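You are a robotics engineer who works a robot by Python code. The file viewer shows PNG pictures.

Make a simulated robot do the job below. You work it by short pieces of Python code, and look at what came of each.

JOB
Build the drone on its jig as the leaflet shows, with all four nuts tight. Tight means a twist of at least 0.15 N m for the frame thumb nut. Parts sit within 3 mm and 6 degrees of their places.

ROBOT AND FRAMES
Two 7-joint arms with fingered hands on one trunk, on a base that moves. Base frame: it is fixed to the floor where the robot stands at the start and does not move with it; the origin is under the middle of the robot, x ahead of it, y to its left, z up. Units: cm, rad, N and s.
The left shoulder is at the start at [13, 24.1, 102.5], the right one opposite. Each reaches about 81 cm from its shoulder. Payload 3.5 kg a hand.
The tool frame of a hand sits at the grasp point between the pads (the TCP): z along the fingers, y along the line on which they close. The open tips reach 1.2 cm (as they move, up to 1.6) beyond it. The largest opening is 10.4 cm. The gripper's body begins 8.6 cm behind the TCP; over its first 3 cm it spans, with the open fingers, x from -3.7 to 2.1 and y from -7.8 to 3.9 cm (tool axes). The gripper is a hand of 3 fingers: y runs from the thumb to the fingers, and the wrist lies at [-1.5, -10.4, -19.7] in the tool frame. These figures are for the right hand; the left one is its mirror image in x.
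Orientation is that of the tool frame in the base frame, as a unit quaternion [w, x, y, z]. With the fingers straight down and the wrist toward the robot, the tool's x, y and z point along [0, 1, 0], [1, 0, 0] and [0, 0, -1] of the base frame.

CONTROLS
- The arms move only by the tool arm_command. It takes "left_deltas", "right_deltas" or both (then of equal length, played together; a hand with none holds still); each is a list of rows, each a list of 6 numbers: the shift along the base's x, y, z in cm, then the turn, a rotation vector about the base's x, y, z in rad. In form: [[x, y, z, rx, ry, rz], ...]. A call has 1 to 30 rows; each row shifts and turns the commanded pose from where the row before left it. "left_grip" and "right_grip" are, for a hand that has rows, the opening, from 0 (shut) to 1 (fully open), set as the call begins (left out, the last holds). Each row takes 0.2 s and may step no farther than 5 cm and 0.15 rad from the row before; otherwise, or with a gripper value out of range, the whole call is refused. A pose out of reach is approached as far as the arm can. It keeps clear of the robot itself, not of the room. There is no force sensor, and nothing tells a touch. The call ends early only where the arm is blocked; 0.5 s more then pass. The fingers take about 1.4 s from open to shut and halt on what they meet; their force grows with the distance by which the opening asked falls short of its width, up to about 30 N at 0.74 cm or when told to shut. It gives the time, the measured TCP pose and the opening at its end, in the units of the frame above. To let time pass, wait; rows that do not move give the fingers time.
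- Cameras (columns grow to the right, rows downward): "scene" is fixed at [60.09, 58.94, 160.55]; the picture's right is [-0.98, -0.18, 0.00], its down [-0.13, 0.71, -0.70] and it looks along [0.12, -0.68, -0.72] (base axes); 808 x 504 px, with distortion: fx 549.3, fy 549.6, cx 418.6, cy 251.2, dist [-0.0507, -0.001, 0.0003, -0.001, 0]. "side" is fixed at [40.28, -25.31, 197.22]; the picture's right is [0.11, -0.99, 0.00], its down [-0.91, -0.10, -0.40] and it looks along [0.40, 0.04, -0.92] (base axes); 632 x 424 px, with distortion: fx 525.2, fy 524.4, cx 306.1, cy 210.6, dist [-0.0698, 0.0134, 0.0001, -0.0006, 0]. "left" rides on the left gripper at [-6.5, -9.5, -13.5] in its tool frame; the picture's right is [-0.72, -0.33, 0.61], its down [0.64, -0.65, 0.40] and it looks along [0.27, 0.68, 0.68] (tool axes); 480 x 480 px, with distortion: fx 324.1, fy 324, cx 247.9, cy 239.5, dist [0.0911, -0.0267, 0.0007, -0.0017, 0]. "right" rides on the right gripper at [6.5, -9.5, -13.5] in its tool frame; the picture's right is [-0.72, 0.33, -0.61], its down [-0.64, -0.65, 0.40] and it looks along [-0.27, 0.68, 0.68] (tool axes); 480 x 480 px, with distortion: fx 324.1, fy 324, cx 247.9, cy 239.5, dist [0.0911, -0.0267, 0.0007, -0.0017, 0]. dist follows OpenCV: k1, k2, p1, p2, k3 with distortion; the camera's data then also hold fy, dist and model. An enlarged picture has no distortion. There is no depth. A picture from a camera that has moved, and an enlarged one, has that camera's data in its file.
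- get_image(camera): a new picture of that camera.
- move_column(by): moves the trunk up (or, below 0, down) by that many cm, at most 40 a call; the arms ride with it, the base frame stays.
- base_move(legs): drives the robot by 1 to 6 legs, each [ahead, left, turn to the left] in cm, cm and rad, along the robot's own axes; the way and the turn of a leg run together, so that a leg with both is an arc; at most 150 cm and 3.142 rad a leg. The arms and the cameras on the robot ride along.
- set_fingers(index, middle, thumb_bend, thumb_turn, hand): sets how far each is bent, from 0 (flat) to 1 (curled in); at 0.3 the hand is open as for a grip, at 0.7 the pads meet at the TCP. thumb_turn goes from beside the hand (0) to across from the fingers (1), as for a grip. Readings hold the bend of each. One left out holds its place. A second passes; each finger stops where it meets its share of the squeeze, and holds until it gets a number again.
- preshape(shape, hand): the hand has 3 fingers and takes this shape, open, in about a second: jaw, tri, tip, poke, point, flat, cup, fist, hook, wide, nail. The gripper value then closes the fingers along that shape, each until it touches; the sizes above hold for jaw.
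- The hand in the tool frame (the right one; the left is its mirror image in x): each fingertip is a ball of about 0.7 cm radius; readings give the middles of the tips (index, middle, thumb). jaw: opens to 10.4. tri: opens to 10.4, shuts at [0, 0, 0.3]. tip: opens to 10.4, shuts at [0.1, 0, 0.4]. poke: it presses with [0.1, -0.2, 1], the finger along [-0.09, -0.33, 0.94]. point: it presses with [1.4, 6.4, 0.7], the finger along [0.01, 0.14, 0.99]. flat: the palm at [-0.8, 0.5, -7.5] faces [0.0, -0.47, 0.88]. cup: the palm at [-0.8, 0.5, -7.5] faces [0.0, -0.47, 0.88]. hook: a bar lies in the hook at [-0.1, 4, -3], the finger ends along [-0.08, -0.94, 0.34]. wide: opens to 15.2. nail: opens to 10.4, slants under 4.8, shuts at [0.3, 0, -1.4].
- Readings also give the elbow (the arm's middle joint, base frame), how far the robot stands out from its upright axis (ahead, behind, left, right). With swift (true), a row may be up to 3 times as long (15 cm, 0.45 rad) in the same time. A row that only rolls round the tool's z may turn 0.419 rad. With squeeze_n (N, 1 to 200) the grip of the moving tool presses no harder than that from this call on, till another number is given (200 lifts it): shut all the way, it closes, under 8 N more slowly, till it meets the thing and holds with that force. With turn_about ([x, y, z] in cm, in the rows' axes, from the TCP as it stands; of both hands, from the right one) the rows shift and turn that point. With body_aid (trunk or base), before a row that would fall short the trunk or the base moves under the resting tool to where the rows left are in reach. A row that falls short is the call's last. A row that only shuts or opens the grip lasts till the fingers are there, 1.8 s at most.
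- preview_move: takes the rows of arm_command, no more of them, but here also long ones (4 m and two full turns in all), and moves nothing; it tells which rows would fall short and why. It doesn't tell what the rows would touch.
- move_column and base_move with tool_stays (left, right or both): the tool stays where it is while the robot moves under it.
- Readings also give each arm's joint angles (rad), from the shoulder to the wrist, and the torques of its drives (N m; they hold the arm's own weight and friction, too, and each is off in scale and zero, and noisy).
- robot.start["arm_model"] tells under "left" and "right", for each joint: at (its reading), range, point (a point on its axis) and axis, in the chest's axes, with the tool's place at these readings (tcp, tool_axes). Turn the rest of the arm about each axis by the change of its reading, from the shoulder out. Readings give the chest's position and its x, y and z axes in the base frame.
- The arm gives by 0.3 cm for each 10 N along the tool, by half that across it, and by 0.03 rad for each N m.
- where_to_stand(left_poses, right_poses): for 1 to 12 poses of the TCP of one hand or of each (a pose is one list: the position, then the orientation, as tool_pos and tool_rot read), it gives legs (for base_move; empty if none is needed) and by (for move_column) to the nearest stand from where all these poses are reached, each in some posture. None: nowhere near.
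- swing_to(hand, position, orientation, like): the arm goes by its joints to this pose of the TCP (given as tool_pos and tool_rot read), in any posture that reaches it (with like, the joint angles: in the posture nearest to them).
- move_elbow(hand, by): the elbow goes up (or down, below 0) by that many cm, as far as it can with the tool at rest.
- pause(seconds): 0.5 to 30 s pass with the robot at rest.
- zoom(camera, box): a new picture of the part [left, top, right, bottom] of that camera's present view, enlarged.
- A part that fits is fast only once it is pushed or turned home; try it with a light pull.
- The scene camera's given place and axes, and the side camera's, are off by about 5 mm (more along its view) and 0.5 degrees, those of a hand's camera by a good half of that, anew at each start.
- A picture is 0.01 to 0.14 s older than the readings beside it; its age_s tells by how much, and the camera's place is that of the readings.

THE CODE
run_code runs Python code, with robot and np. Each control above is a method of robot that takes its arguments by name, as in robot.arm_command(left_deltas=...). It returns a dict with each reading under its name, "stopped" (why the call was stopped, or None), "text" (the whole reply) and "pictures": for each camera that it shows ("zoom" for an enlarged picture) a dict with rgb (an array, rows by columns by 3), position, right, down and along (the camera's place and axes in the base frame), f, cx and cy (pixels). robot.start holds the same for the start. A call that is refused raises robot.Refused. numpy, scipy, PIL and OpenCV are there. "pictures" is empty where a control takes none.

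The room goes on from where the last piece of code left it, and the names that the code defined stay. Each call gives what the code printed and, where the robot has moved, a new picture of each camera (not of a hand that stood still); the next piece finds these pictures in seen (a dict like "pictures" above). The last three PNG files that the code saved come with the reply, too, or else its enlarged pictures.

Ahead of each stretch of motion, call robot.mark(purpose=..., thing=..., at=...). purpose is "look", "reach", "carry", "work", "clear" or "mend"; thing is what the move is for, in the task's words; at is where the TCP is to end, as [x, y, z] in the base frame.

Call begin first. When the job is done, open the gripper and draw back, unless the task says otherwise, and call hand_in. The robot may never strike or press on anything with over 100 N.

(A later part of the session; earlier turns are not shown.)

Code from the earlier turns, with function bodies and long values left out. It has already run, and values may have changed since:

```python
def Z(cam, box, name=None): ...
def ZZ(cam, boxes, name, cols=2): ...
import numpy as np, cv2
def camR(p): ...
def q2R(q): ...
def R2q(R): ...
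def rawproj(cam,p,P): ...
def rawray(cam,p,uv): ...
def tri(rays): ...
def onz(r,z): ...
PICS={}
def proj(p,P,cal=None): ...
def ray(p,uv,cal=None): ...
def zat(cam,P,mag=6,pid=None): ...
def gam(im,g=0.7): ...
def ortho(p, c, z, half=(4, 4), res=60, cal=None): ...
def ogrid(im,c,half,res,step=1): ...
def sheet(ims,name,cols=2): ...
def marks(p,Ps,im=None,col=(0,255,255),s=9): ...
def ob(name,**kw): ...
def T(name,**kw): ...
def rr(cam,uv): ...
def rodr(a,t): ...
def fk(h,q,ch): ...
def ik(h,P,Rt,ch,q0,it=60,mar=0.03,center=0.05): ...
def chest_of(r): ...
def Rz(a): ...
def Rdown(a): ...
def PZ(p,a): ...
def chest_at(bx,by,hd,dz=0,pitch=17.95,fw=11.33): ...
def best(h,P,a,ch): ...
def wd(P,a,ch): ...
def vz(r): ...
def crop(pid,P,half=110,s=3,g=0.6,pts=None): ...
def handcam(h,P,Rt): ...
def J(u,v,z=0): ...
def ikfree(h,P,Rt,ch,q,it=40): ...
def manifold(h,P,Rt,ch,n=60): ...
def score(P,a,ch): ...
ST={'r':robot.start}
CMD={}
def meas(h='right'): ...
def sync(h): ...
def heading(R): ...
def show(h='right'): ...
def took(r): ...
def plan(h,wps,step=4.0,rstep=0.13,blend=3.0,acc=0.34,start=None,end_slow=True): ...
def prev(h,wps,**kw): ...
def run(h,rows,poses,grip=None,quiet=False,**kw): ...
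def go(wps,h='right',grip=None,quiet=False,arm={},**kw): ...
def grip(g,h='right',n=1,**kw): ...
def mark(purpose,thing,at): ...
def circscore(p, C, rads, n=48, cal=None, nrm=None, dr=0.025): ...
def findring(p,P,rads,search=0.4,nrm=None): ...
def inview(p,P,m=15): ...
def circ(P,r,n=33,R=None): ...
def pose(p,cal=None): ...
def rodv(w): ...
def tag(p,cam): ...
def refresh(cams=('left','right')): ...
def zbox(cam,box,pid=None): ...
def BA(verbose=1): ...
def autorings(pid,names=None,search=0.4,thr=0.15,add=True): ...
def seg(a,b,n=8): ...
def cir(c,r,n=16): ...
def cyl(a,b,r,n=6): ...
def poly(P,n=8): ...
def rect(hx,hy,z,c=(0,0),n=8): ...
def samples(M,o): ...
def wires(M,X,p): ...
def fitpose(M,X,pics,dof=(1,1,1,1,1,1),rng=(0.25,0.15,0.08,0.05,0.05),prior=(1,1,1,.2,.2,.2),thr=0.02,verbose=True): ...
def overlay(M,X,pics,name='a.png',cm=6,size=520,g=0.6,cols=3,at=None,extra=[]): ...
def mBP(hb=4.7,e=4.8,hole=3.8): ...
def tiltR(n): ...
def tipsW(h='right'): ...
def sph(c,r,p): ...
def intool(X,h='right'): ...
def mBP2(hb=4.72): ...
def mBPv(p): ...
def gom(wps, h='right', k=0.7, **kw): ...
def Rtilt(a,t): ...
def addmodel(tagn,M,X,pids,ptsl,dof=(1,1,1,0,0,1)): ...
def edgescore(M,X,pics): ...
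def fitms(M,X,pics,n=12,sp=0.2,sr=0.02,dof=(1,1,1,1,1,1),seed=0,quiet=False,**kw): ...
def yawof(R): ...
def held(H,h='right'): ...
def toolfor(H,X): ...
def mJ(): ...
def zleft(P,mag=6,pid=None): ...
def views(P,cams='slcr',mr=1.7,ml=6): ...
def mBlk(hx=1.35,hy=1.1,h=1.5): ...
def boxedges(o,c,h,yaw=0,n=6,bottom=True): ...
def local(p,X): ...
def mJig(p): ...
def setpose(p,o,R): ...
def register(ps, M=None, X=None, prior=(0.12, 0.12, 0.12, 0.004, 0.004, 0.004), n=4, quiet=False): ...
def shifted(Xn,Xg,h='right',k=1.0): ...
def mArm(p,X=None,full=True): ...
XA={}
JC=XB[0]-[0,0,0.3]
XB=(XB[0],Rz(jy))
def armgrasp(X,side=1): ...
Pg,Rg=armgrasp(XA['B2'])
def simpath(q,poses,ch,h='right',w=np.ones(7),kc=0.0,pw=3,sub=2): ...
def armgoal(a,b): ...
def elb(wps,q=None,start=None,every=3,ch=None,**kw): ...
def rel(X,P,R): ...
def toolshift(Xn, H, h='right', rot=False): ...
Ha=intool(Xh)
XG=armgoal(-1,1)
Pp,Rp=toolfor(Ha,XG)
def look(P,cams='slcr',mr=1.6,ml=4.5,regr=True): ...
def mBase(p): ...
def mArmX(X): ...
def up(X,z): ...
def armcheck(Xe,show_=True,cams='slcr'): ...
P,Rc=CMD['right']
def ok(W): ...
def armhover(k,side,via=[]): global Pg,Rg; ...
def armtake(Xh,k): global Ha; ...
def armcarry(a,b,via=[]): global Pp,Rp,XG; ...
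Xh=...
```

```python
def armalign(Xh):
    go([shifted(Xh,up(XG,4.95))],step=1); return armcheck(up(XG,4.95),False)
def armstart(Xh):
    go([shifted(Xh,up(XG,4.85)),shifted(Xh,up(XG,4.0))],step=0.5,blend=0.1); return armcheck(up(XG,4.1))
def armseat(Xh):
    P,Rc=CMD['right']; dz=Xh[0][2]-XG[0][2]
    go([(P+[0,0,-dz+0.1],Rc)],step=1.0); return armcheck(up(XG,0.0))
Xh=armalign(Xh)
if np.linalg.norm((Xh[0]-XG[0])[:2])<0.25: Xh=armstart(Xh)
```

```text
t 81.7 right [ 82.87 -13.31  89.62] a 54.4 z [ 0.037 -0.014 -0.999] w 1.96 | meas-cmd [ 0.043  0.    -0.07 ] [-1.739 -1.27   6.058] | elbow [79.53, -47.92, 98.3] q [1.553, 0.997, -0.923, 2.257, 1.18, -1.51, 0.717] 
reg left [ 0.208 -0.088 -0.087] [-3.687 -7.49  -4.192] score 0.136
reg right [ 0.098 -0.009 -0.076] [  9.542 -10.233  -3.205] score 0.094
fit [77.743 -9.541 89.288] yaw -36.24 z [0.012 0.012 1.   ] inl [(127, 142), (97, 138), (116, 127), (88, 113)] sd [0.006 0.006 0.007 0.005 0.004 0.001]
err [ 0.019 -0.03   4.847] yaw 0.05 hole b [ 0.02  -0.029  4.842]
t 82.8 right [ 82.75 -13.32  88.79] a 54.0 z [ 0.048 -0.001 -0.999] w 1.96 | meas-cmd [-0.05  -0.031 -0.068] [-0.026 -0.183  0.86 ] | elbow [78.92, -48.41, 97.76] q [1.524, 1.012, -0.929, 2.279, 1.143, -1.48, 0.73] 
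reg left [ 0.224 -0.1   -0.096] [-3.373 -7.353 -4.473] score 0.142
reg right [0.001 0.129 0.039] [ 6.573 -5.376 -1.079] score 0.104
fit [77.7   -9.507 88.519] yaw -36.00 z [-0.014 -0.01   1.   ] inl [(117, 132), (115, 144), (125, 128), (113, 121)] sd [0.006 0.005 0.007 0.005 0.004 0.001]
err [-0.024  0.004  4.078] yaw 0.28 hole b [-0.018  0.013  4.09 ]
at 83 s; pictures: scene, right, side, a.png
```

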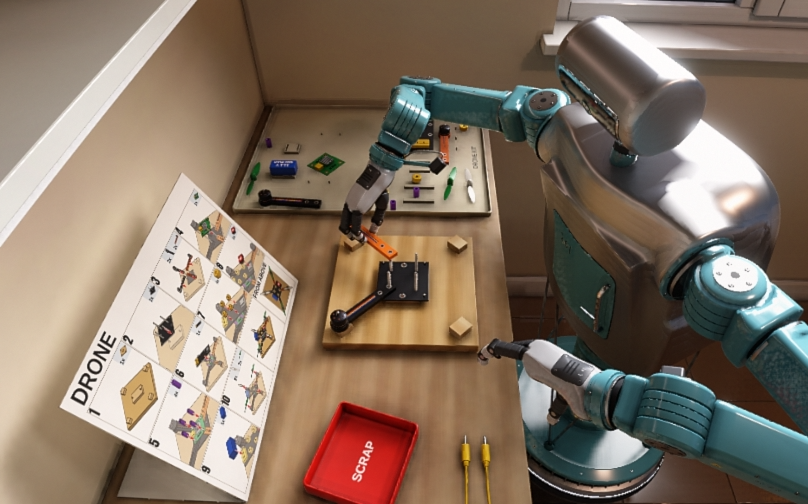

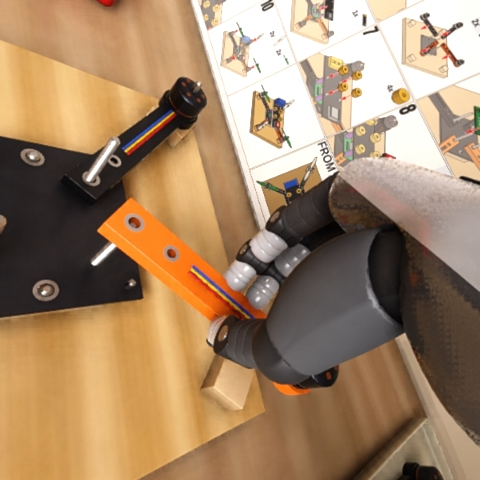

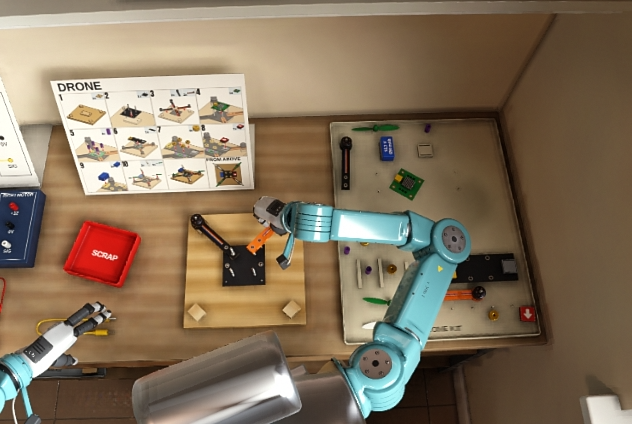

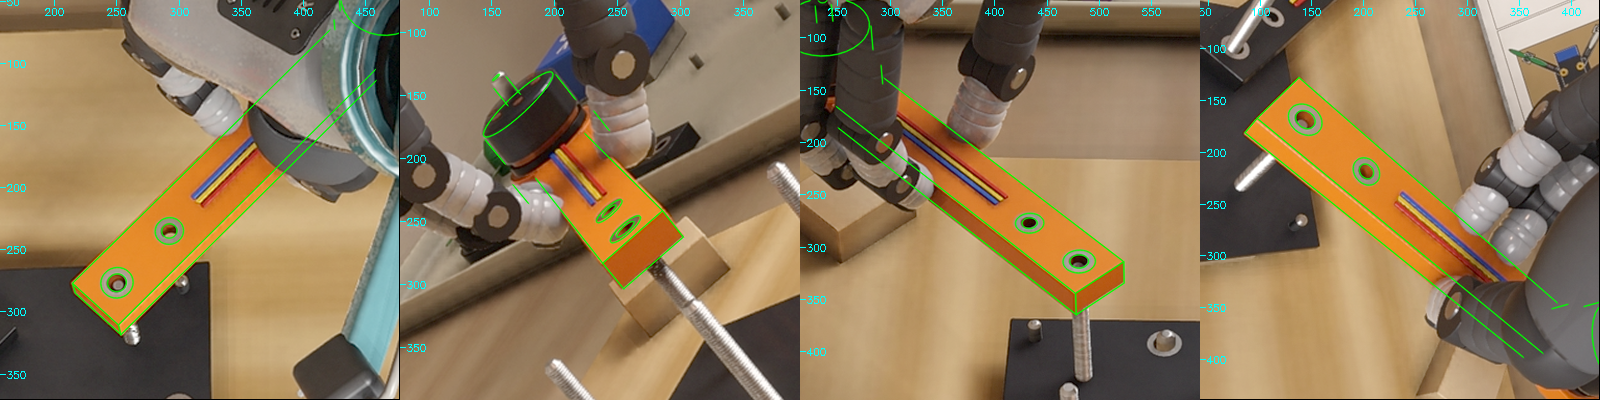

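```python
Xh=armseat(Xh)
def release(thing,g=0.34,dz=9,settle=0.0):
    P,Rc=CMD['right']; mark('clear',thing,P+[0,0,dz]); grip(g); go([(P+[0,0,dz],Rc)],step=3)
if abs(Xh[0][2]-XG[0][2])<0.3:
    release('orange arm',dz=6); Xh=armcheck(up(XG,0.0),cams='slc')
    Pg,Rg=armgrasp(XA['B1'],-1); W=[(Pg+[-3,0,11],Rdown(-60)),(Pg+[0,0,7],Rg),(Pg,Rg)]; ok(W); print(Pg)
```

```text
t 84.2 right [ 82.67 -13.04  84.89] a 54.0 z [ 0.052 -0.    -0.999] w 1.84 | meas-cmd [-0.13   0.249  0.01 ] [ 0.638 -4.603  0.878] | elbow [78.38, -49.35, 96.31] q [1.419, 1.031, -0.97, 2.299, 1.03, -1.4, 0.742] 
reg left [ 0.284 -0.138 -0.122] [-2.944 -7.288 -5.431] score 0.157
reg right [ 0.025 -0.001  0.045] [ 3.922 -5.344 -4.161] score 0.108
fit [77.701 -9.487 84.577] yaw -35.46 z [-0.006 -0.003  1.   ] inl [(126, 139), (103, 141), (102, 125), (103, 117)] sd [0.006 0.005 0.008 0.005 0.004 0.001]
err [-0.023  0.023  0.136] yaw 0.82 hole b [-0.004  0.049  0.143]
t 85.7 right [ 82.66 -13.04  84.89] a 54.0 z [ 0.052 -0.    -0.999] w 3.55 | meas-cmd [-0.14   0.249  0.01 ] [ 0.638 -4.603  0.878] | elbow [78.38, -49.35, 96.31] q [1.419, 1.031, -0.97, 2.299, 1.031, -1.4, 0.74] 
  tips [[0.53, 2.37, 0.38], [-1.19, 2.56, 0.37], [-0.05, -2.46, 0.3]] [0.57, 0.56, 0.56, 1.0]
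t 86.9 right [ 82.67 -13.39  91.  ] a 54.0 z [ 0.052 -0.    -0.999] w 3.59 | meas-cmd [-0.13  -0.101  0.12 ] [ 0.638 -4.603  0.878] | elbow [79.21, -48.05, 98.6] q [1.578, 1.0, -0.913, 2.265, 1.196, -1.52, 0.728] 
reg left [ 0.281 -0.11  -0.117] [-2.668 -7.698 -6.016] score 0.156
fit [77.688 -9.452 84.453] yaw -35.63 z [0.001 0.006 1.   ] inl [(127, 142), (112, 135), (137, 153)] sd [0.007 0.007 0.009 0.005 0.004 0.001]
err [-0.036  0.059  0.012] yaw 0.66 hole b [-0.021  0.079  0.017]
23 rows: every row is in reach
elbow min z 95 max u 60 end [ 81. -34.  95.] min margins [ 1.3   0.89  1.66  0.25  1.68 -0.29  1.09] q end [ 1.53  0.49 -0.71  0.88  0.24 -2.16  1.91]
[105.497 -28.3    81.47 ]
at 87 s; pictures: scene, right, side, a.png
```

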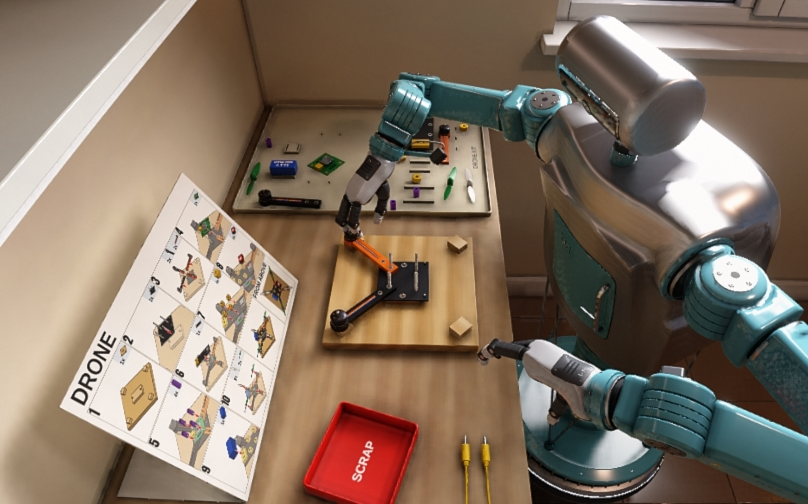

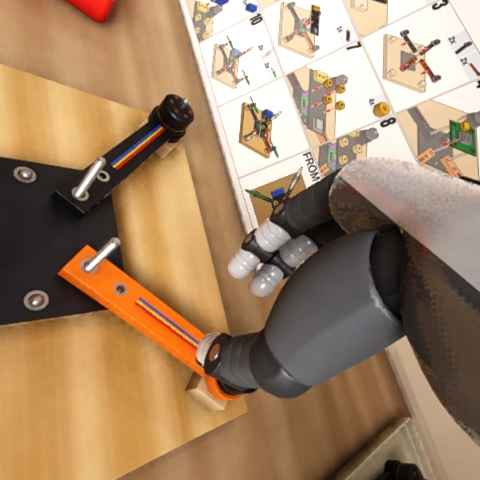

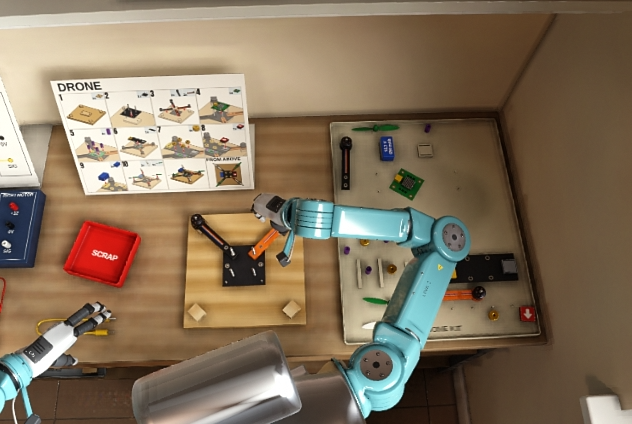

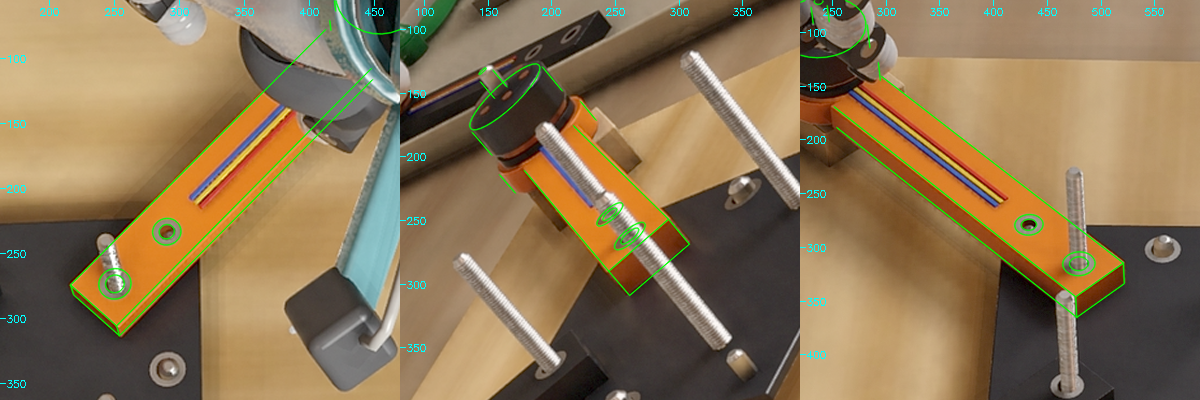

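```python
vs=views(JC+[0,0,1],'sc'); XB2=fitms(mBP2(),XB,vs,dof=(1,1,1,0,0,1),sp=0.02,sr=0.003,n=4); XB=(XB2[0]*[1,1,0]+[0,0,XB[0][2]],XB2[1]); jy=yawof(XB[1]); U=XB[1][:,0]; V=XB[1][:,1]
c=np.array([105,-27.5]); ims=[ogrid(gam(ortho(PICS[k],c,z,(4,4),60)),c,(4,4),60) for k,z in (('S_B1',81.2),('C_B1',81.2),('S_B1',80.33))]
sheet(ims,'a.png',3)
```

```text
fit [74.95  -7.509 83.55 ] yaw -80.91 z [0. 0. 1.] inl [(200, 220), (207, 222)] sd [0.004 0.005 0.011 0.001]
at 87 s; pictures: a.png
```

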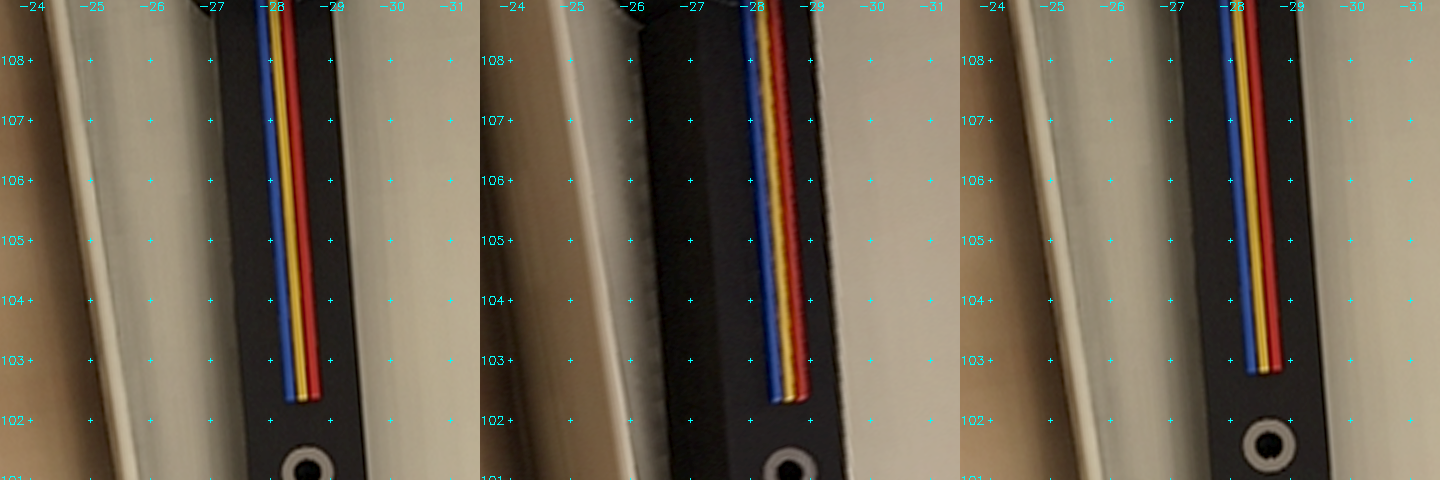

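```python
Pg,Rg=armgrasp(XA['B1'],-1); W=[(Pg+[-3,0,11],Rdown(-60)),(Pg+[0,0,7],Rg),(Pg+[0,0,2.2],Rg)]
mark('reach','black arm',Pg); go(W,grip=0.25); print(ST['r']['right_fingertips'])
refresh(); X=XA['B1']; Cn=X[0]+6*X[1][:,0]; p1=zat('right',Cn,1.2); p2=zat('scene',Cn,6)
Xh=fitms(mArmX(X),X,[p1],dof=(1,1,1,0,0,1),sp=0.1,prior=(.15,.15,.15,.02,.02,.02)); print(Xh[0]-X[0],intool(Xh)[0])
overlay(mArmX(Xh),Xh,[p1,p2],cm=9,size=600,at=Cn)
```

```text
t 91.7 right [105.28 -28.06  83.4 ] a -85.5 z [-0.002  0.002 -1.   ] w 2.48 | meas-cmd [-0.217  0.24  -0.27 ] [1.924 2.074 3.225] | elbow [81.93, -36.1, 104.77] q [1.995, 0.616, -1.801, 0.902, 1.25, -1.922, 2.232] 
[[0.62, 2.02, 0.38], [-1.1, 2.12, 0.38], [0.01, -2.04, 0.28]]
fit [ 98.73  -28.734  81.34 ] yaw 4.28 z [0. 0. 1.] inl [(84, 96)] sd [0.014 0.031 0.05  0.003]
[-0.165  0.062  0.12 ] [-6.578  0.165  2.072]
at 92 s; pictures: scene, right, side, a.png
```

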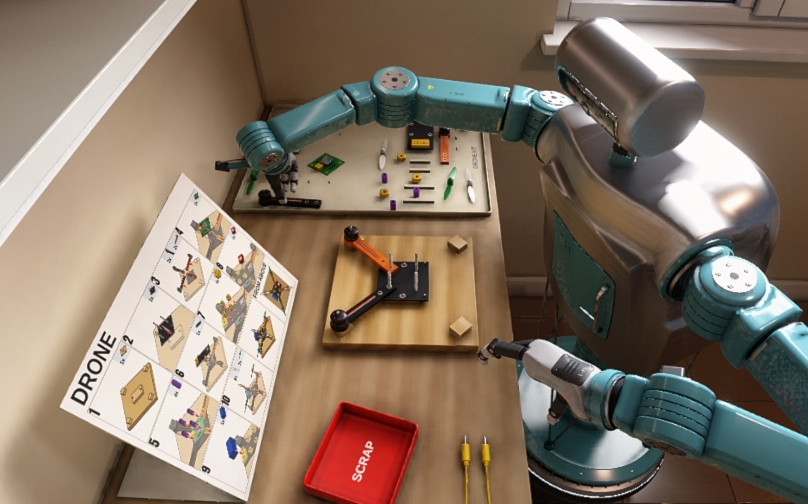

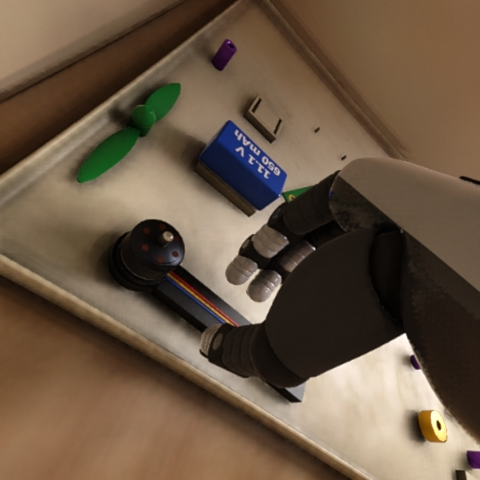

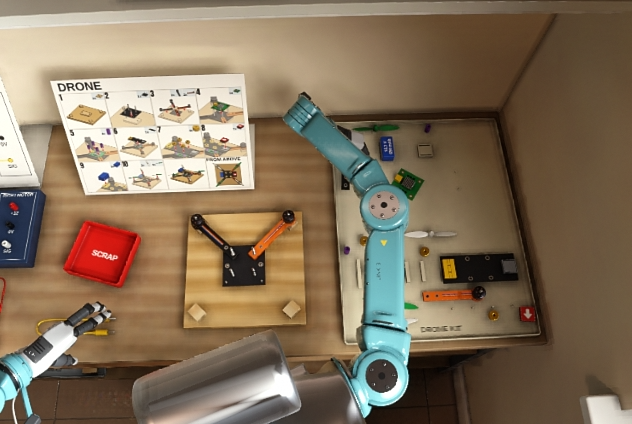

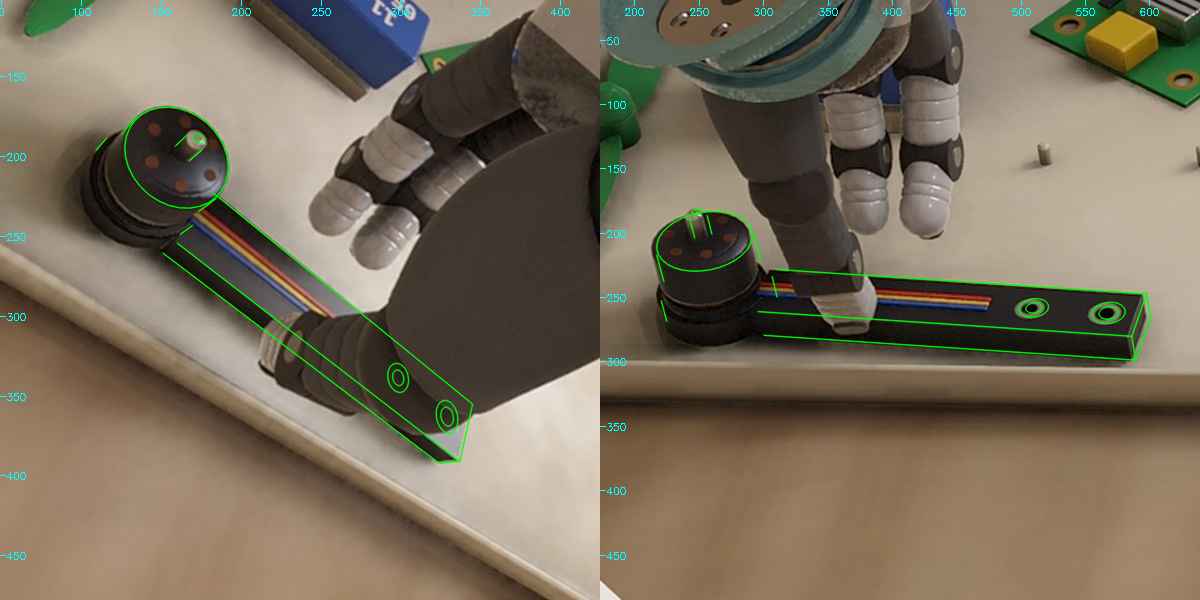

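```python
if armtake(Xh,'B1'): Xh=armcarry(-1,-1,via=[([90,-24,93.5],Rdown(-35))])
```

```text
t 92.6 right [105.49 -28.45  81.59] a -85.5 z [-0.     0.002 -1.   ] w 2.49 | meas-cmd [-0.016  0.012 -0.18 ] [1.999 0.075 3.225] | elbow [81.73, -36.12, 103.99] q [1.96, 0.62, -1.796, 0.895, 1.239, -1.89, 2.239] 
t 93.8 right [105.49 -28.43  81.58] a -85.4 z [-0.     0.002 -1.   ] w 1.33 | meas-cmd [-0.016  0.032 -0.19 ] [1.999 0.075 5.224] | elbow [81.73, -36.12, 103.99] q [1.96, 0.62, -1.796, 0.897, 1.239, -1.89, 2.239] 
  tips [[0.52, 1.26, 0.42], [-1.08, 1.43, 0.43], [0.02, -1.6, 0.3]] [0.65, 0.65, 0.64, 1.0]
26 rows: every row is in reach
elbow min z 97 max u 58 end [ 81. -30.  97.] min margins [ 0.9   0.76  0.81  0.17  1.65 -0.21  0.78] q end [ 1.66  0.4  -1.28  2.34  0.9  -1.75  1.34]
t 99.1 right [66.72 -1.31 90.17] a 54.7 z [ 0.001 -0.003 -1.   ] w 0.47 | meas-cmd [-0.133  0.086 -0.131] [-0.934 -2.517  5.816] | elbow [78.99, -32.51, 114.25] q [2.337, 0.45, -1.682, 2.307, 1.276, -1.304, 1.543] 
reg left [ 0.234 -0.113 -0.106] [-2.997 -5.834 -0.746] score 0.136
reg right [-0.029 -0.015  0.135] [ 3.057 12.169 -8.37 ] score 0.108
fit [72.056 -5.305 90.046] yaw 147.44 z [0.084 0.101 0.991] inl [(65, 81), (61, 75), (31, 46), (30, 40)] sd [0.01  0.009 0.01  0.006 0.004 0.002]
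err [-0.156  0.222  5.605] yaw 3.35 hole b [-0.228  0.115  5.641]
at 99 s; pictures: scene, right, side, a.png
```

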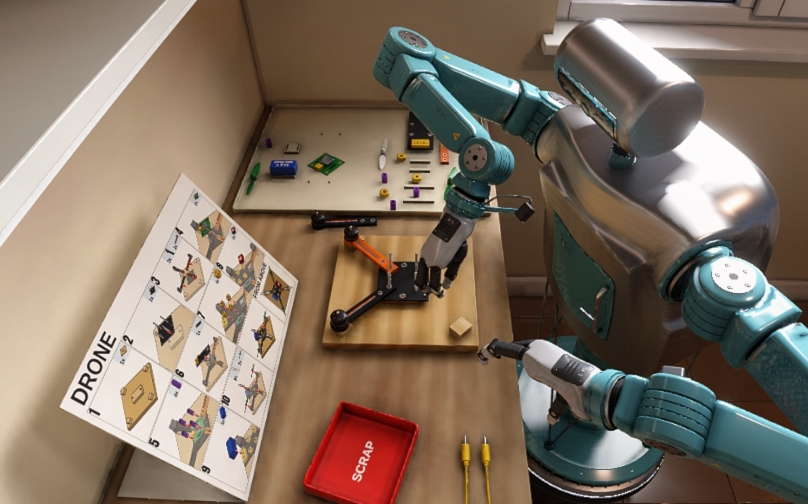

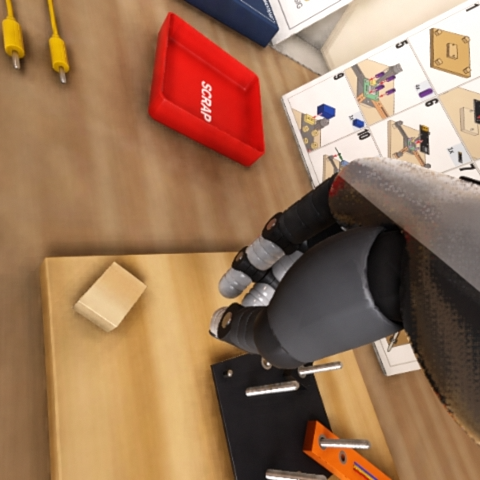

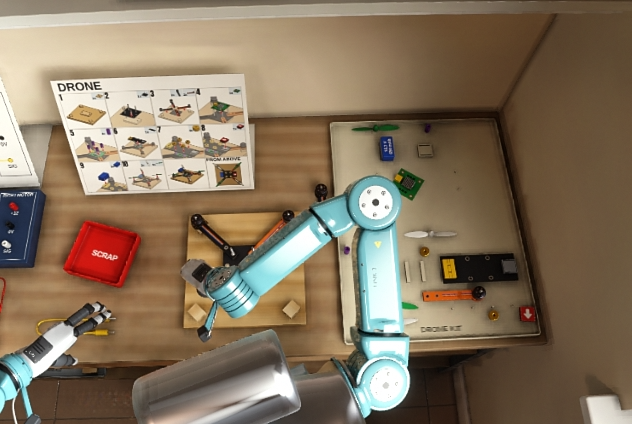

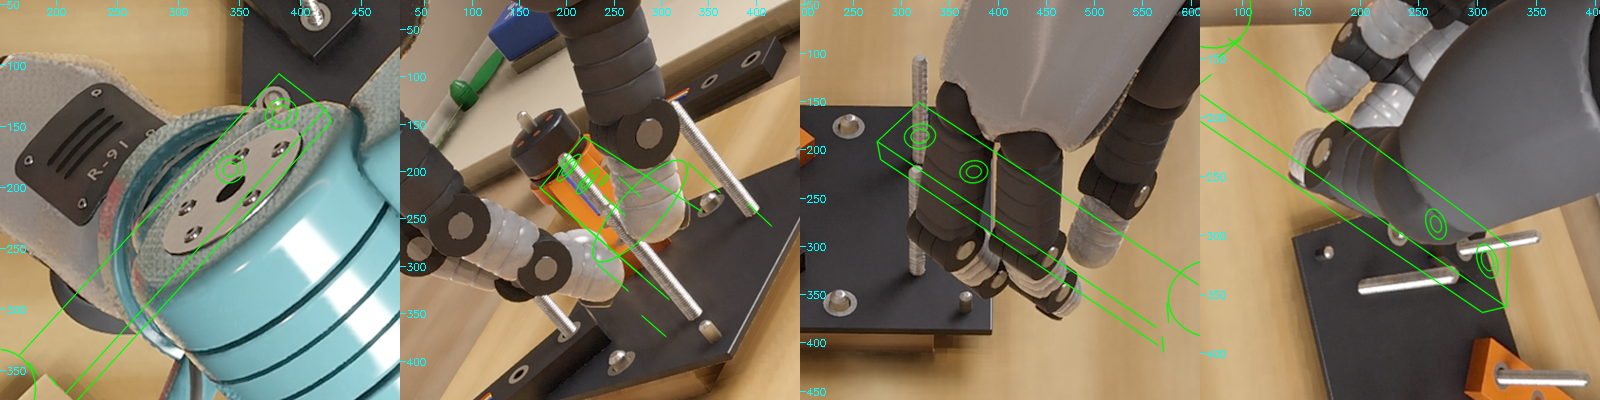

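```python
a=rr('scene',(317,213)); b=rr('side',(321,186)); print(tri([a,b]))
Pm=onz(rr('scene',(317,221)),81.5); Ph_=onz(rr('scene',(372,221)),81.0); print(Pm,Ph_)
p2=zat('scene',(Pm+Ph_)/2,6); p3=zat('side',Pm,6); p4=zleft((Pm+Ph_)/2,5); p5=zbox('scene',[225,95,500,235])
sheet([gam(p['rgb']) for p in (p2,p3,p4,p5)],'a.png')
```

```text
(array([ 96.637, -22.858,  83.623]), [0.09999838476135237, 0.09999838476133127])
[ 96.748 -22.592  81.5  ] [ 85.311 -25.153  81.   ]
at 99 s; pictures: a.png
```

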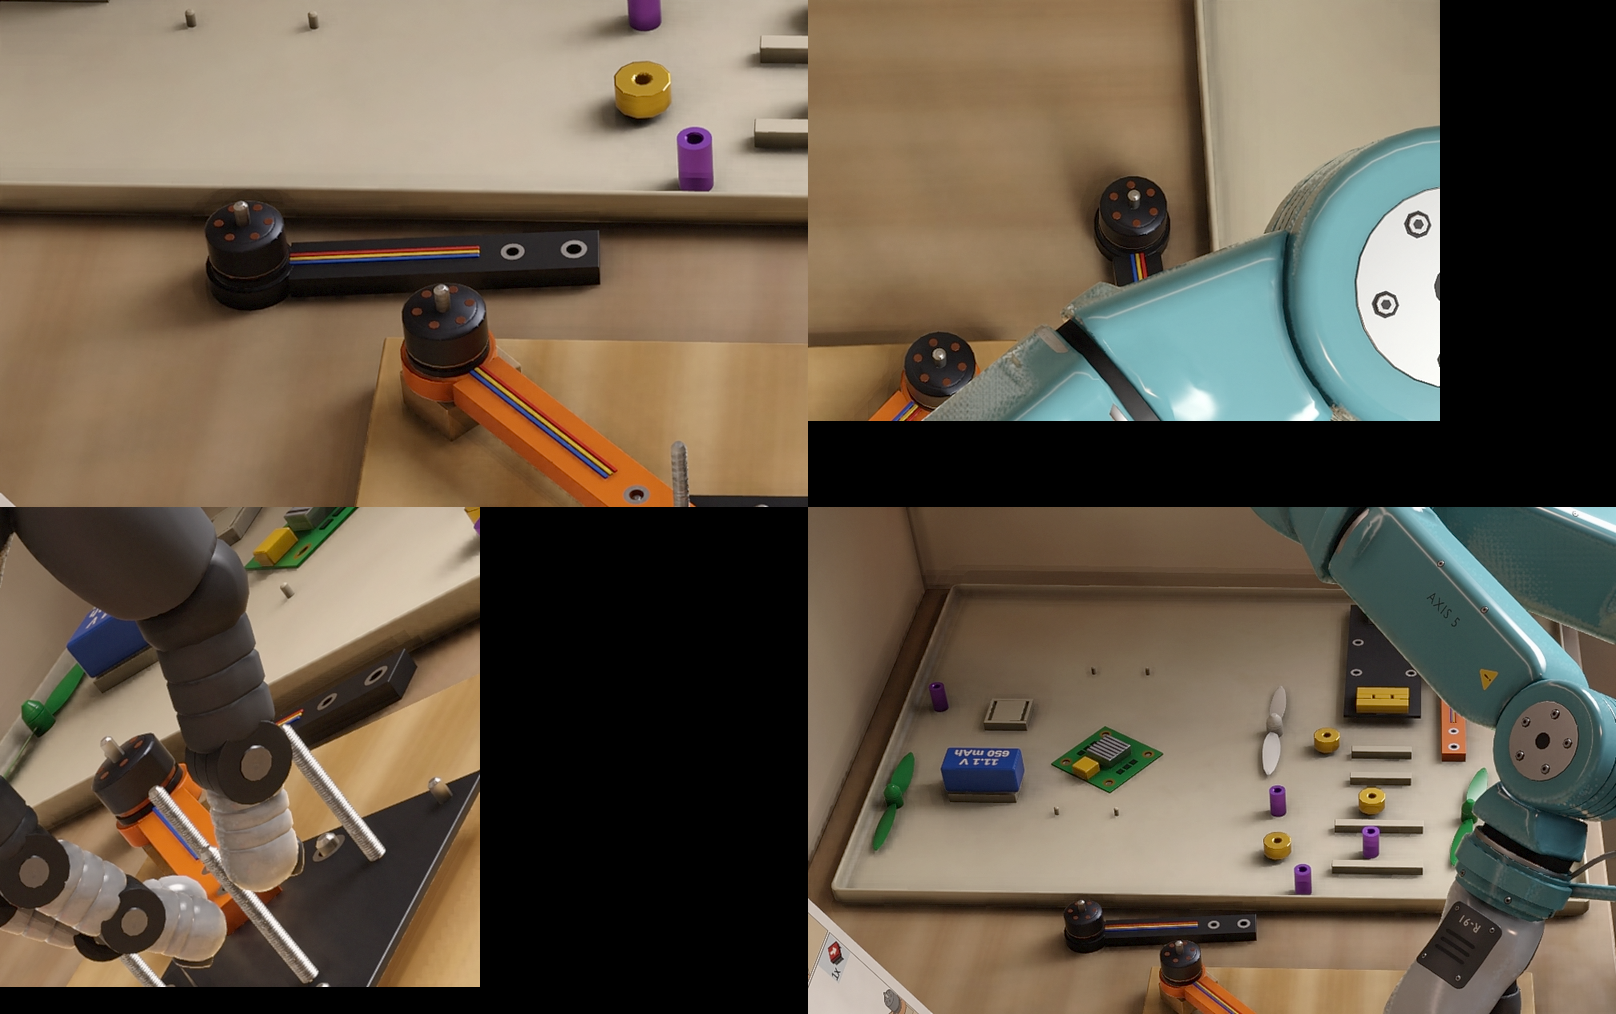

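```python
X=(np.array([85.3,-25.2,80.9]),Rz(12.5))
X=fitms(mArmX(X),X,[p2,p3,p4],n=20,sp=0.15,dof=(1,1,1,0,0,1),prior=(.5,.5,.3,.1,.1,.1)); XA['B1']=X
ims=overlay(mArmX(X),X,[p2,p3,p4],None,cm=8,size=500,at=X[0]+5.5*X[1][:,0])
c=np.array([92,-23]); ims+=[ogrid(gam(ortho(p2,c,z,(8,8),31)),c,(8,8),31) for z in (81.5,)]
sheet(ims,'a.png',2)
for s in (0,6.5,8,11.6): P=X[0]+s*X[1][:,0]; print(s,P,P@U,P@V)
for P in ([105.5,-25.0,81.5],J(10.6,10.6,0),J(12.6,12.6,0)): print(np.array(P)@U,np.array(P)@V)
```

```text
fit [ 85.32  -25.704  80.765] yaw 13.78 z [0. 0. 1.] inl [(155, 166), (39, 49), (100, 125)] sd [0.01  0.016 0.01  0.002]
0 [ 85.32  -25.704  80.765] 38.85887174925902 80.18899249871862
6.5 [ 91.633 -24.156  80.765] 38.32763174741651 86.66724720661966
8 [ 93.09  -23.799  80.765] 38.20503790083747 88.16222906228916
11.6 [ 96.587 -22.942  80.765] 37.91081266904777 91.7501855158959
41.35096199886761 100.22648323556108
29.8631888599163 83.47146203657425
31.863188859916306 85.47146203657427
at 99 s; pictures: a.png
```

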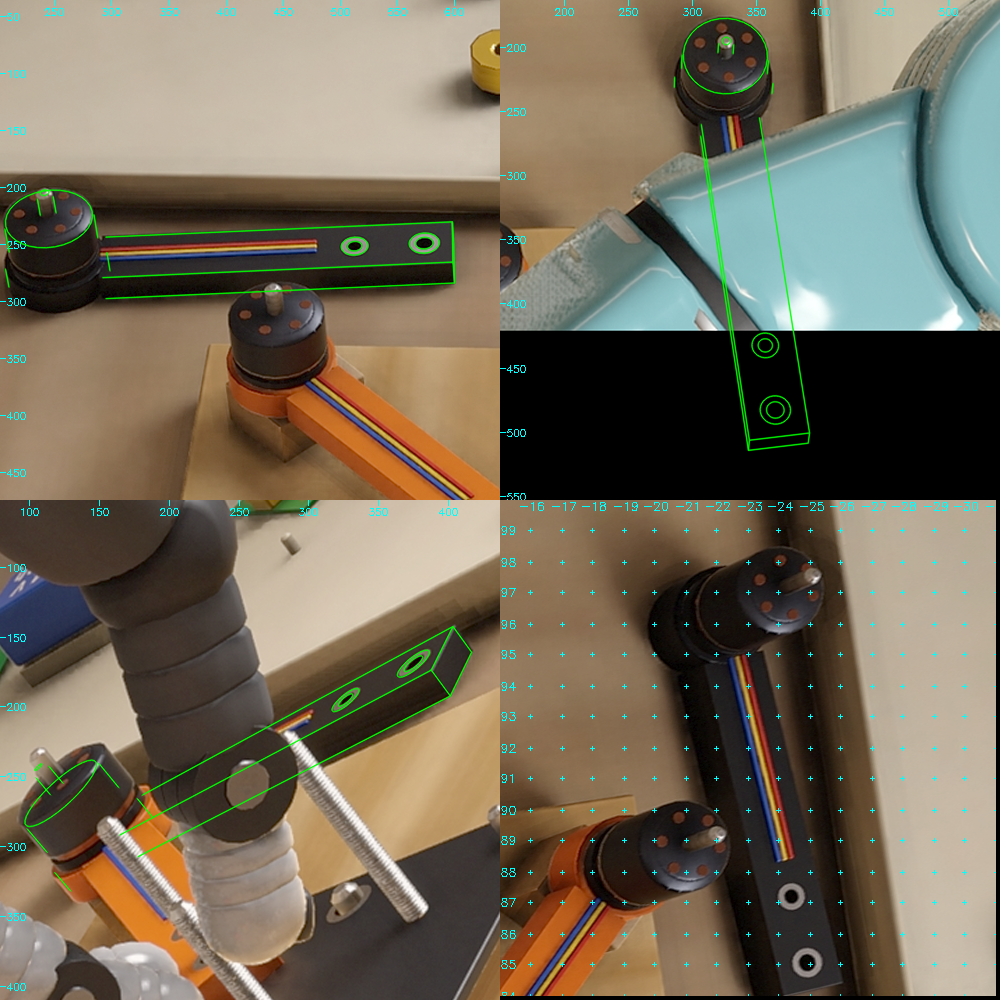

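```python
def motorgrasp(X,da=0):
    R=Rdown(yawof(X[1])+da); C=X[0]+11.6*X[1][:,0]+[0,0,1.05]; return C-R@np.array([-0.22,0.14,0.37]),R
Pg,Rg=motorgrasp(XA['B1']); P,Rc=CMD['right']
W=[(P+[3,-2,3],Rc),(Pg+[-2,0,11.5],Rg),(Pg+[0,0,8],Rg),(Pg+[0,0,3.2],Rg)]
if ok(W+[(Pg,Rg)]):
    mark('mend','black arm',Pg); go(W,grip=0.46); print(ST['r']['right_fingertips'])
    refresh(); X=XA['B1']; Cn=X[0]+10*X[1][:,0]+[0,0,1]; p1=zat('right',Cn,1.8); p2=zat('scene',Cn,6)
    Xh=fitms(mArmX(X),X,[p1],dof=(1,1,1,0,0,0),sp=0.1,prior=(.15,.15,.1,.02,.02,.02)); print(Xh[0]-X[0],intool((Xh[0]+11.6*Xh[1][:,0],Xh[1]))[0])
    overlay(mArmX(Xh),Xh,[p1,p2],cm=6,size=600,at=Cn)
```

```text
14 rows: every row is in reach
elbow min z 101 max u 64 end [ 77. -53. 101.] min margins [0.64 0.9  0.92 0.21 1.5  0.47 1.51] q end [ 1.72  1.21 -1.39  1.99  0.95 -1.32  1.14]
t 102.2 right [ 96.4  -22.96  85.42] a 13.6 z [ 0.    -0.003 -1.   ] w 4.59 | meas-cmd [ 0.002 -0.198  0.035] [-2.808 -0.339 -2.262] | elbow [76.74, -53.11, 106.29] q [2.203, 1.194, -1.878, 1.99, 1.079, -1.239, 1.197] 
[[0.61, 3.04, 0.51], [-1.19, 3.16, 0.48], [0.09, -3.19, 0.3]]
fit [ 85.067 -25.708  81.189] yaw 13.78 z [0. 0. 1.] inl [(66, 70)] sd [0.056 0.02  0.087]
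[-0.253 -0.003  0.424] [ 0.042 -0.06   4.231]
at 102 s; pictures: scene, right, side, a.png
```

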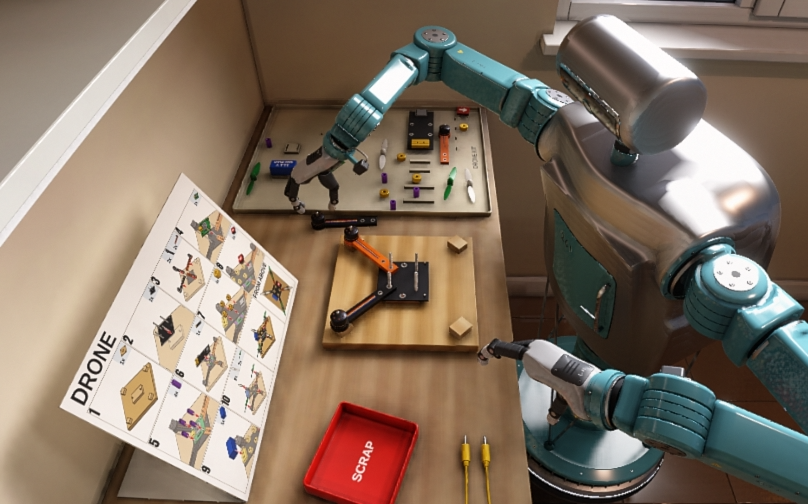

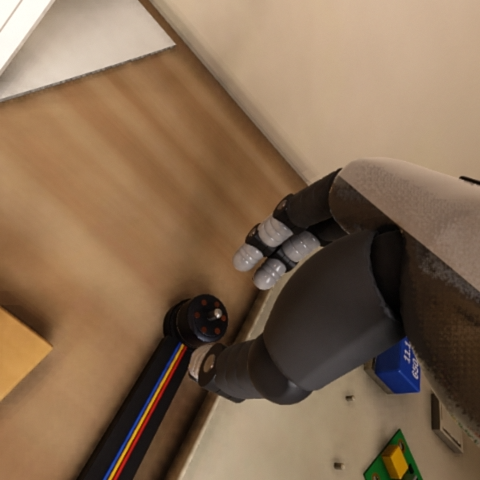

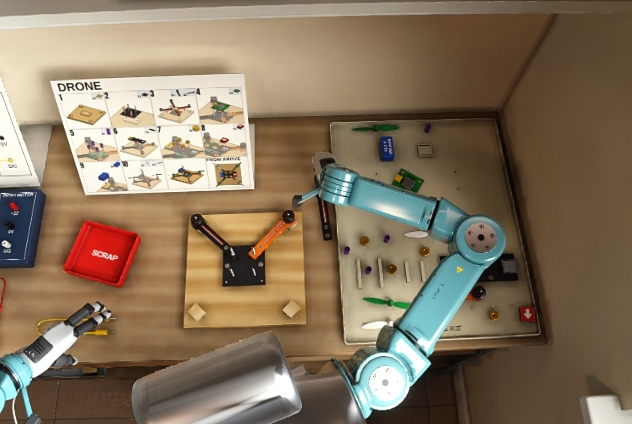

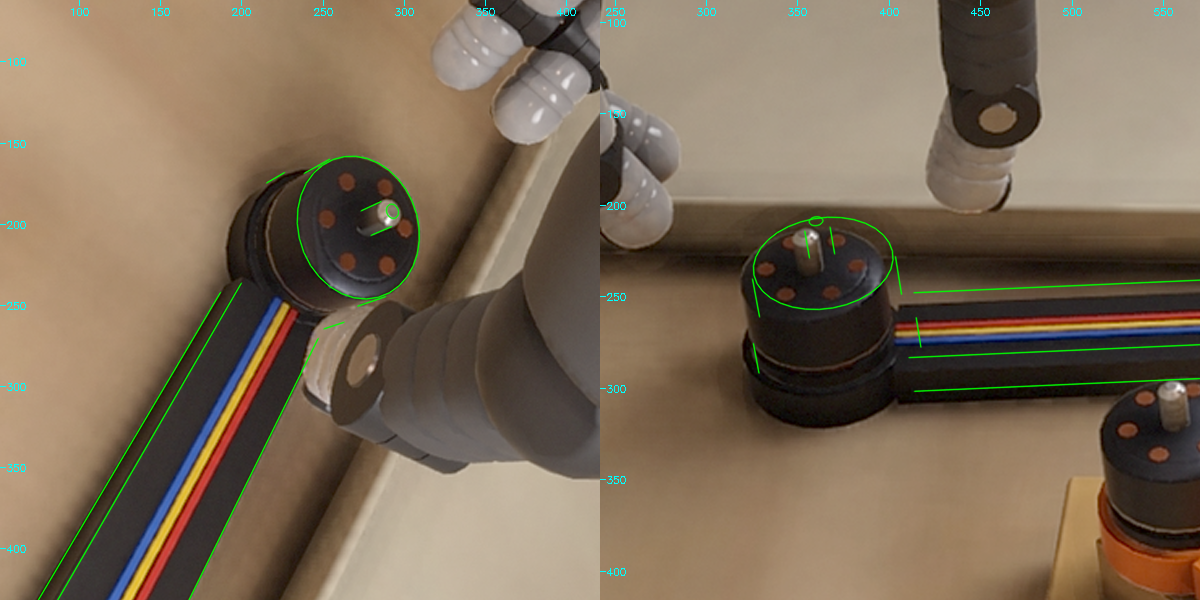

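```python
Xh=fitms(mArmX(X),X,[p1],dof=(1,1,0,0,0,0),sp=0.1,prior=(.15,.15,.1,.02,.02,.02))
Xm=((Xh[0]+X[0])/2,X[1]); Pg,Rg=motorgrasp(Xm); gom([(Pg,Rg)],k=0.5,step=1.5)
r=grip(0.1,squeeze_n=16); Ha=intool(Xm)
P,Rc=CMD['right']; mark('carry','black arm',J(-10.6,-10.6,2.6)); go([(P+[0,0,3],Rc)],step=1.5)
refresh(); Xp=held(Ha); Cn=Xp[0]+6*Xp[1][:,0]; vs=[zat('right',Xp[0]+9*Xp[1][:,0],1.5),zat('scene',Cn,6),zat('side',Cn,6)]
Xh=fitms(mArmX(Xp),Xp,vs,n=20,sp=0.15,sr=0.03,prior=(.5,.5,.5,.1,.1,.1)); Ha=intool(Xh)
overlay(mArmX(Xh),Xh,vs,cm=8,size=500,at=Cn)
```

```text
fit [ 85.35  -25.816  80.765] yaw 13.78 z [0. 0. 1.] inl [(48, 63)] sd [0.017 0.009]
t 103.6 right [ 96.33 -22.65  82.19] a 13.6 z [ 0.003 -0.002 -1.   ] w 4.59 | meas-cmd [-0.082  0.068  0.023] [-3.872 -3.317 -3.394] | elbow [76.88, -52.66, 105.44] q [2.128, 1.189, -1.897, 1.991, 1.0, -1.185, 1.25] 
t 104.9 right [ 96.34 -22.65  82.17] a 13.6 z [ 0.  0. -1.] w 2.04 | meas-cmd [-0.072  0.068  0.003] [-1.404 -0.168 -3.392] | elbow [76.88, -52.66, 105.44] q [2.128, 1.189, -1.897, 1.991, 1.0, -1.185, 1.25] 
  tips [[0.61, 1.6, 0.37], [-1.08, 1.63, 0.41], [-0.08, -1.8, 0.33]] [0.63, 0.63, 0.62, 1.0]
t 106.3 right [ 96.32 -22.7   85.04] a 13.6 z [ 0.003 -0.002 -1.   ] w 1.93 | meas-cmd [-0.092  0.018 -0.127] [-3.872 -3.317 -3.394] | elbow [76.81, -52.75, 106.27] q [2.26, 1.185, -1.934, 1.993, 1.089, -1.227, 1.211] 
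fit [ 85.371 -25.609  83.715] yaw 13.39 z [-0.012  0.031  0.999] inl [(36, 45), (147, 159), (136, 145)] sd [0.008 0.01  0.014 0.006 0.003 0.002]
at 106 s; pictures: scene, right, side, a.png
```

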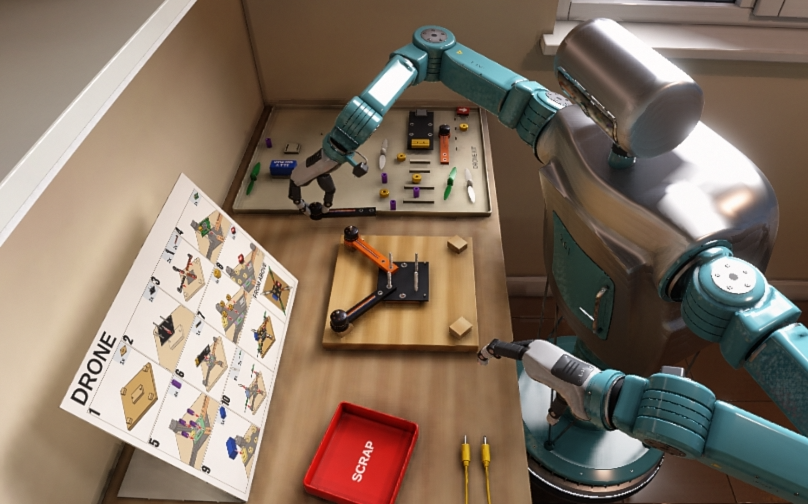

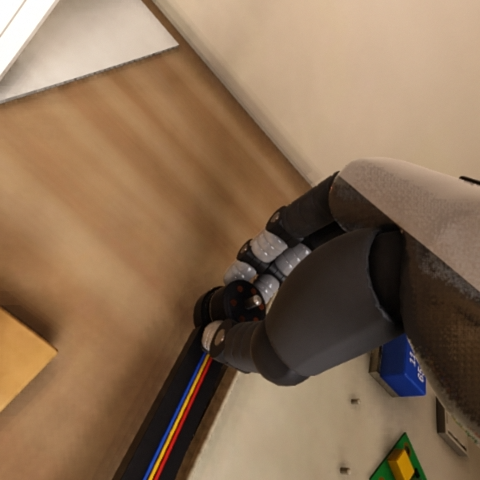

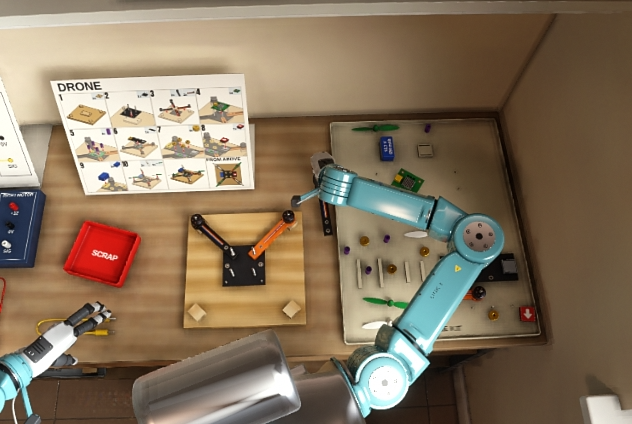

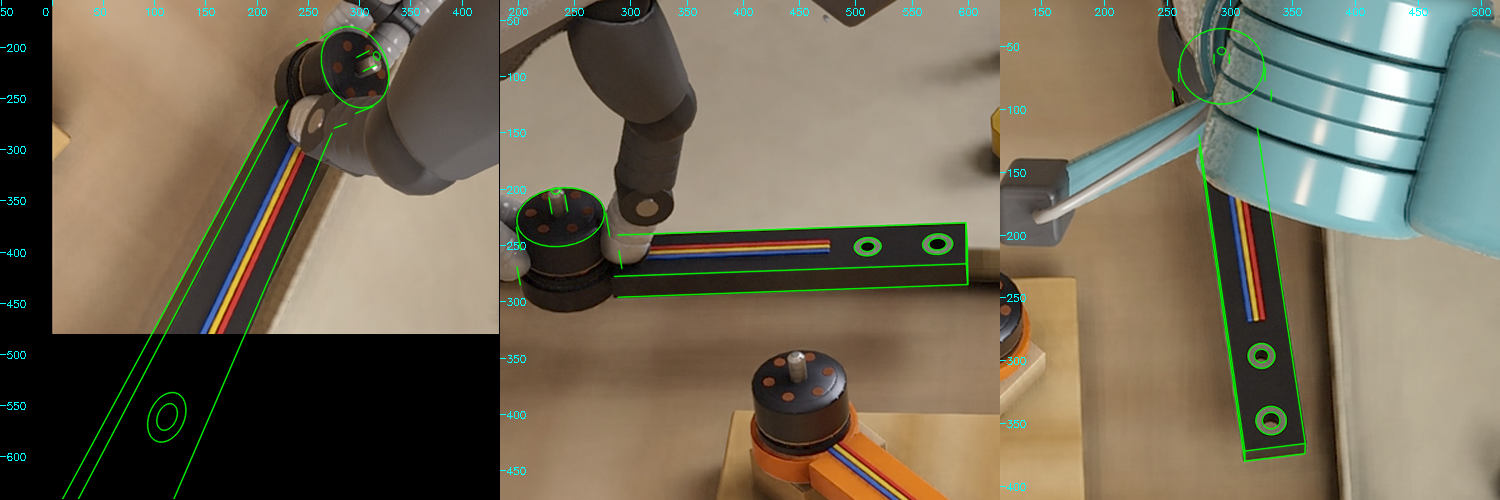

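```python
XG=armgoal(-1,-1); Pp,Rp=toolfor(Ha,XG); P,Rc=CMD['right']
W=[([P[0],P[1],93.5],Rc),([82,-8,94],Rdown(75)),(Pp+[0,0,8],Rp),(Pp+[0,0,5.7],Rp)]
def armcheck(Xe,show_=True,cams='slcr',s=3.5):
    Cn=Xe[0]+s*Xe[1][:,0]; v=look(Cn,cams); vs=list(v.values())
    Xh=fitms(mArmX(Xe),Xe,vs,n=20,sp=0.12,sr=0.025,prior=(.3,.3,.3,.1,.1,.1)); print('err',Xh[0]-XG[0],'yaw',round(yawof(Xh[1])-yawof(XG[1]),2),'hole b',Xh[0]+2.2*Xh[1][:,0]-XG[0]-2.2*XG[1][:,0])
    if show_: overlay(mArmX(Xh),Xh,vs,cm=7,size=1600//max(3,len(vs)),at=Cn,cols=4)
    return Xh
if ok(W+[(Pp,Rp)]):
    go(W); Xh=armcheck(held(Ha),cams='slc',s=4.5)
```

```text
24 rows: every row is in reach
elbow min z 96 max u 64 end [ 80. -29.  96.] min margins [0.7  0.72 0.7  0.48 0.97 0.54 1.83] q end [ 1.61  0.35 -1.15  1.86  1.75 -1.41 -0.5 ]
t 111.4 right [62.98  1.   91.27] a 144.2 z [-0.014 -0.025 -1.   ] w 1.86 | meas-cmd [ 0.093  0.084 -0.155] [ 0.249 -2.002 -3.321] | elbow [80.48, -30.02, 107.38] q [2.049, 0.408, -1.489, 1.819, 2.131, -1.145, -0.602] 
reg left [ 0.219 -0.111 -0.101] [-3.389 -6.134 -2.85 ] score 0.110
fit [72.795 -5.273 90.076] yaw 146.12 z [0.01  0.035 0.999] inl [(111, 124), (41, 55), (85, 120)] sd [0.008 0.008 0.012 0.005 0.003 0.001]
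err [0.583 0.254 5.635] yaw 2.04 hole b [0.538 0.19  5.611]
at 111 s; pictures: scene, right, side, a.png
```

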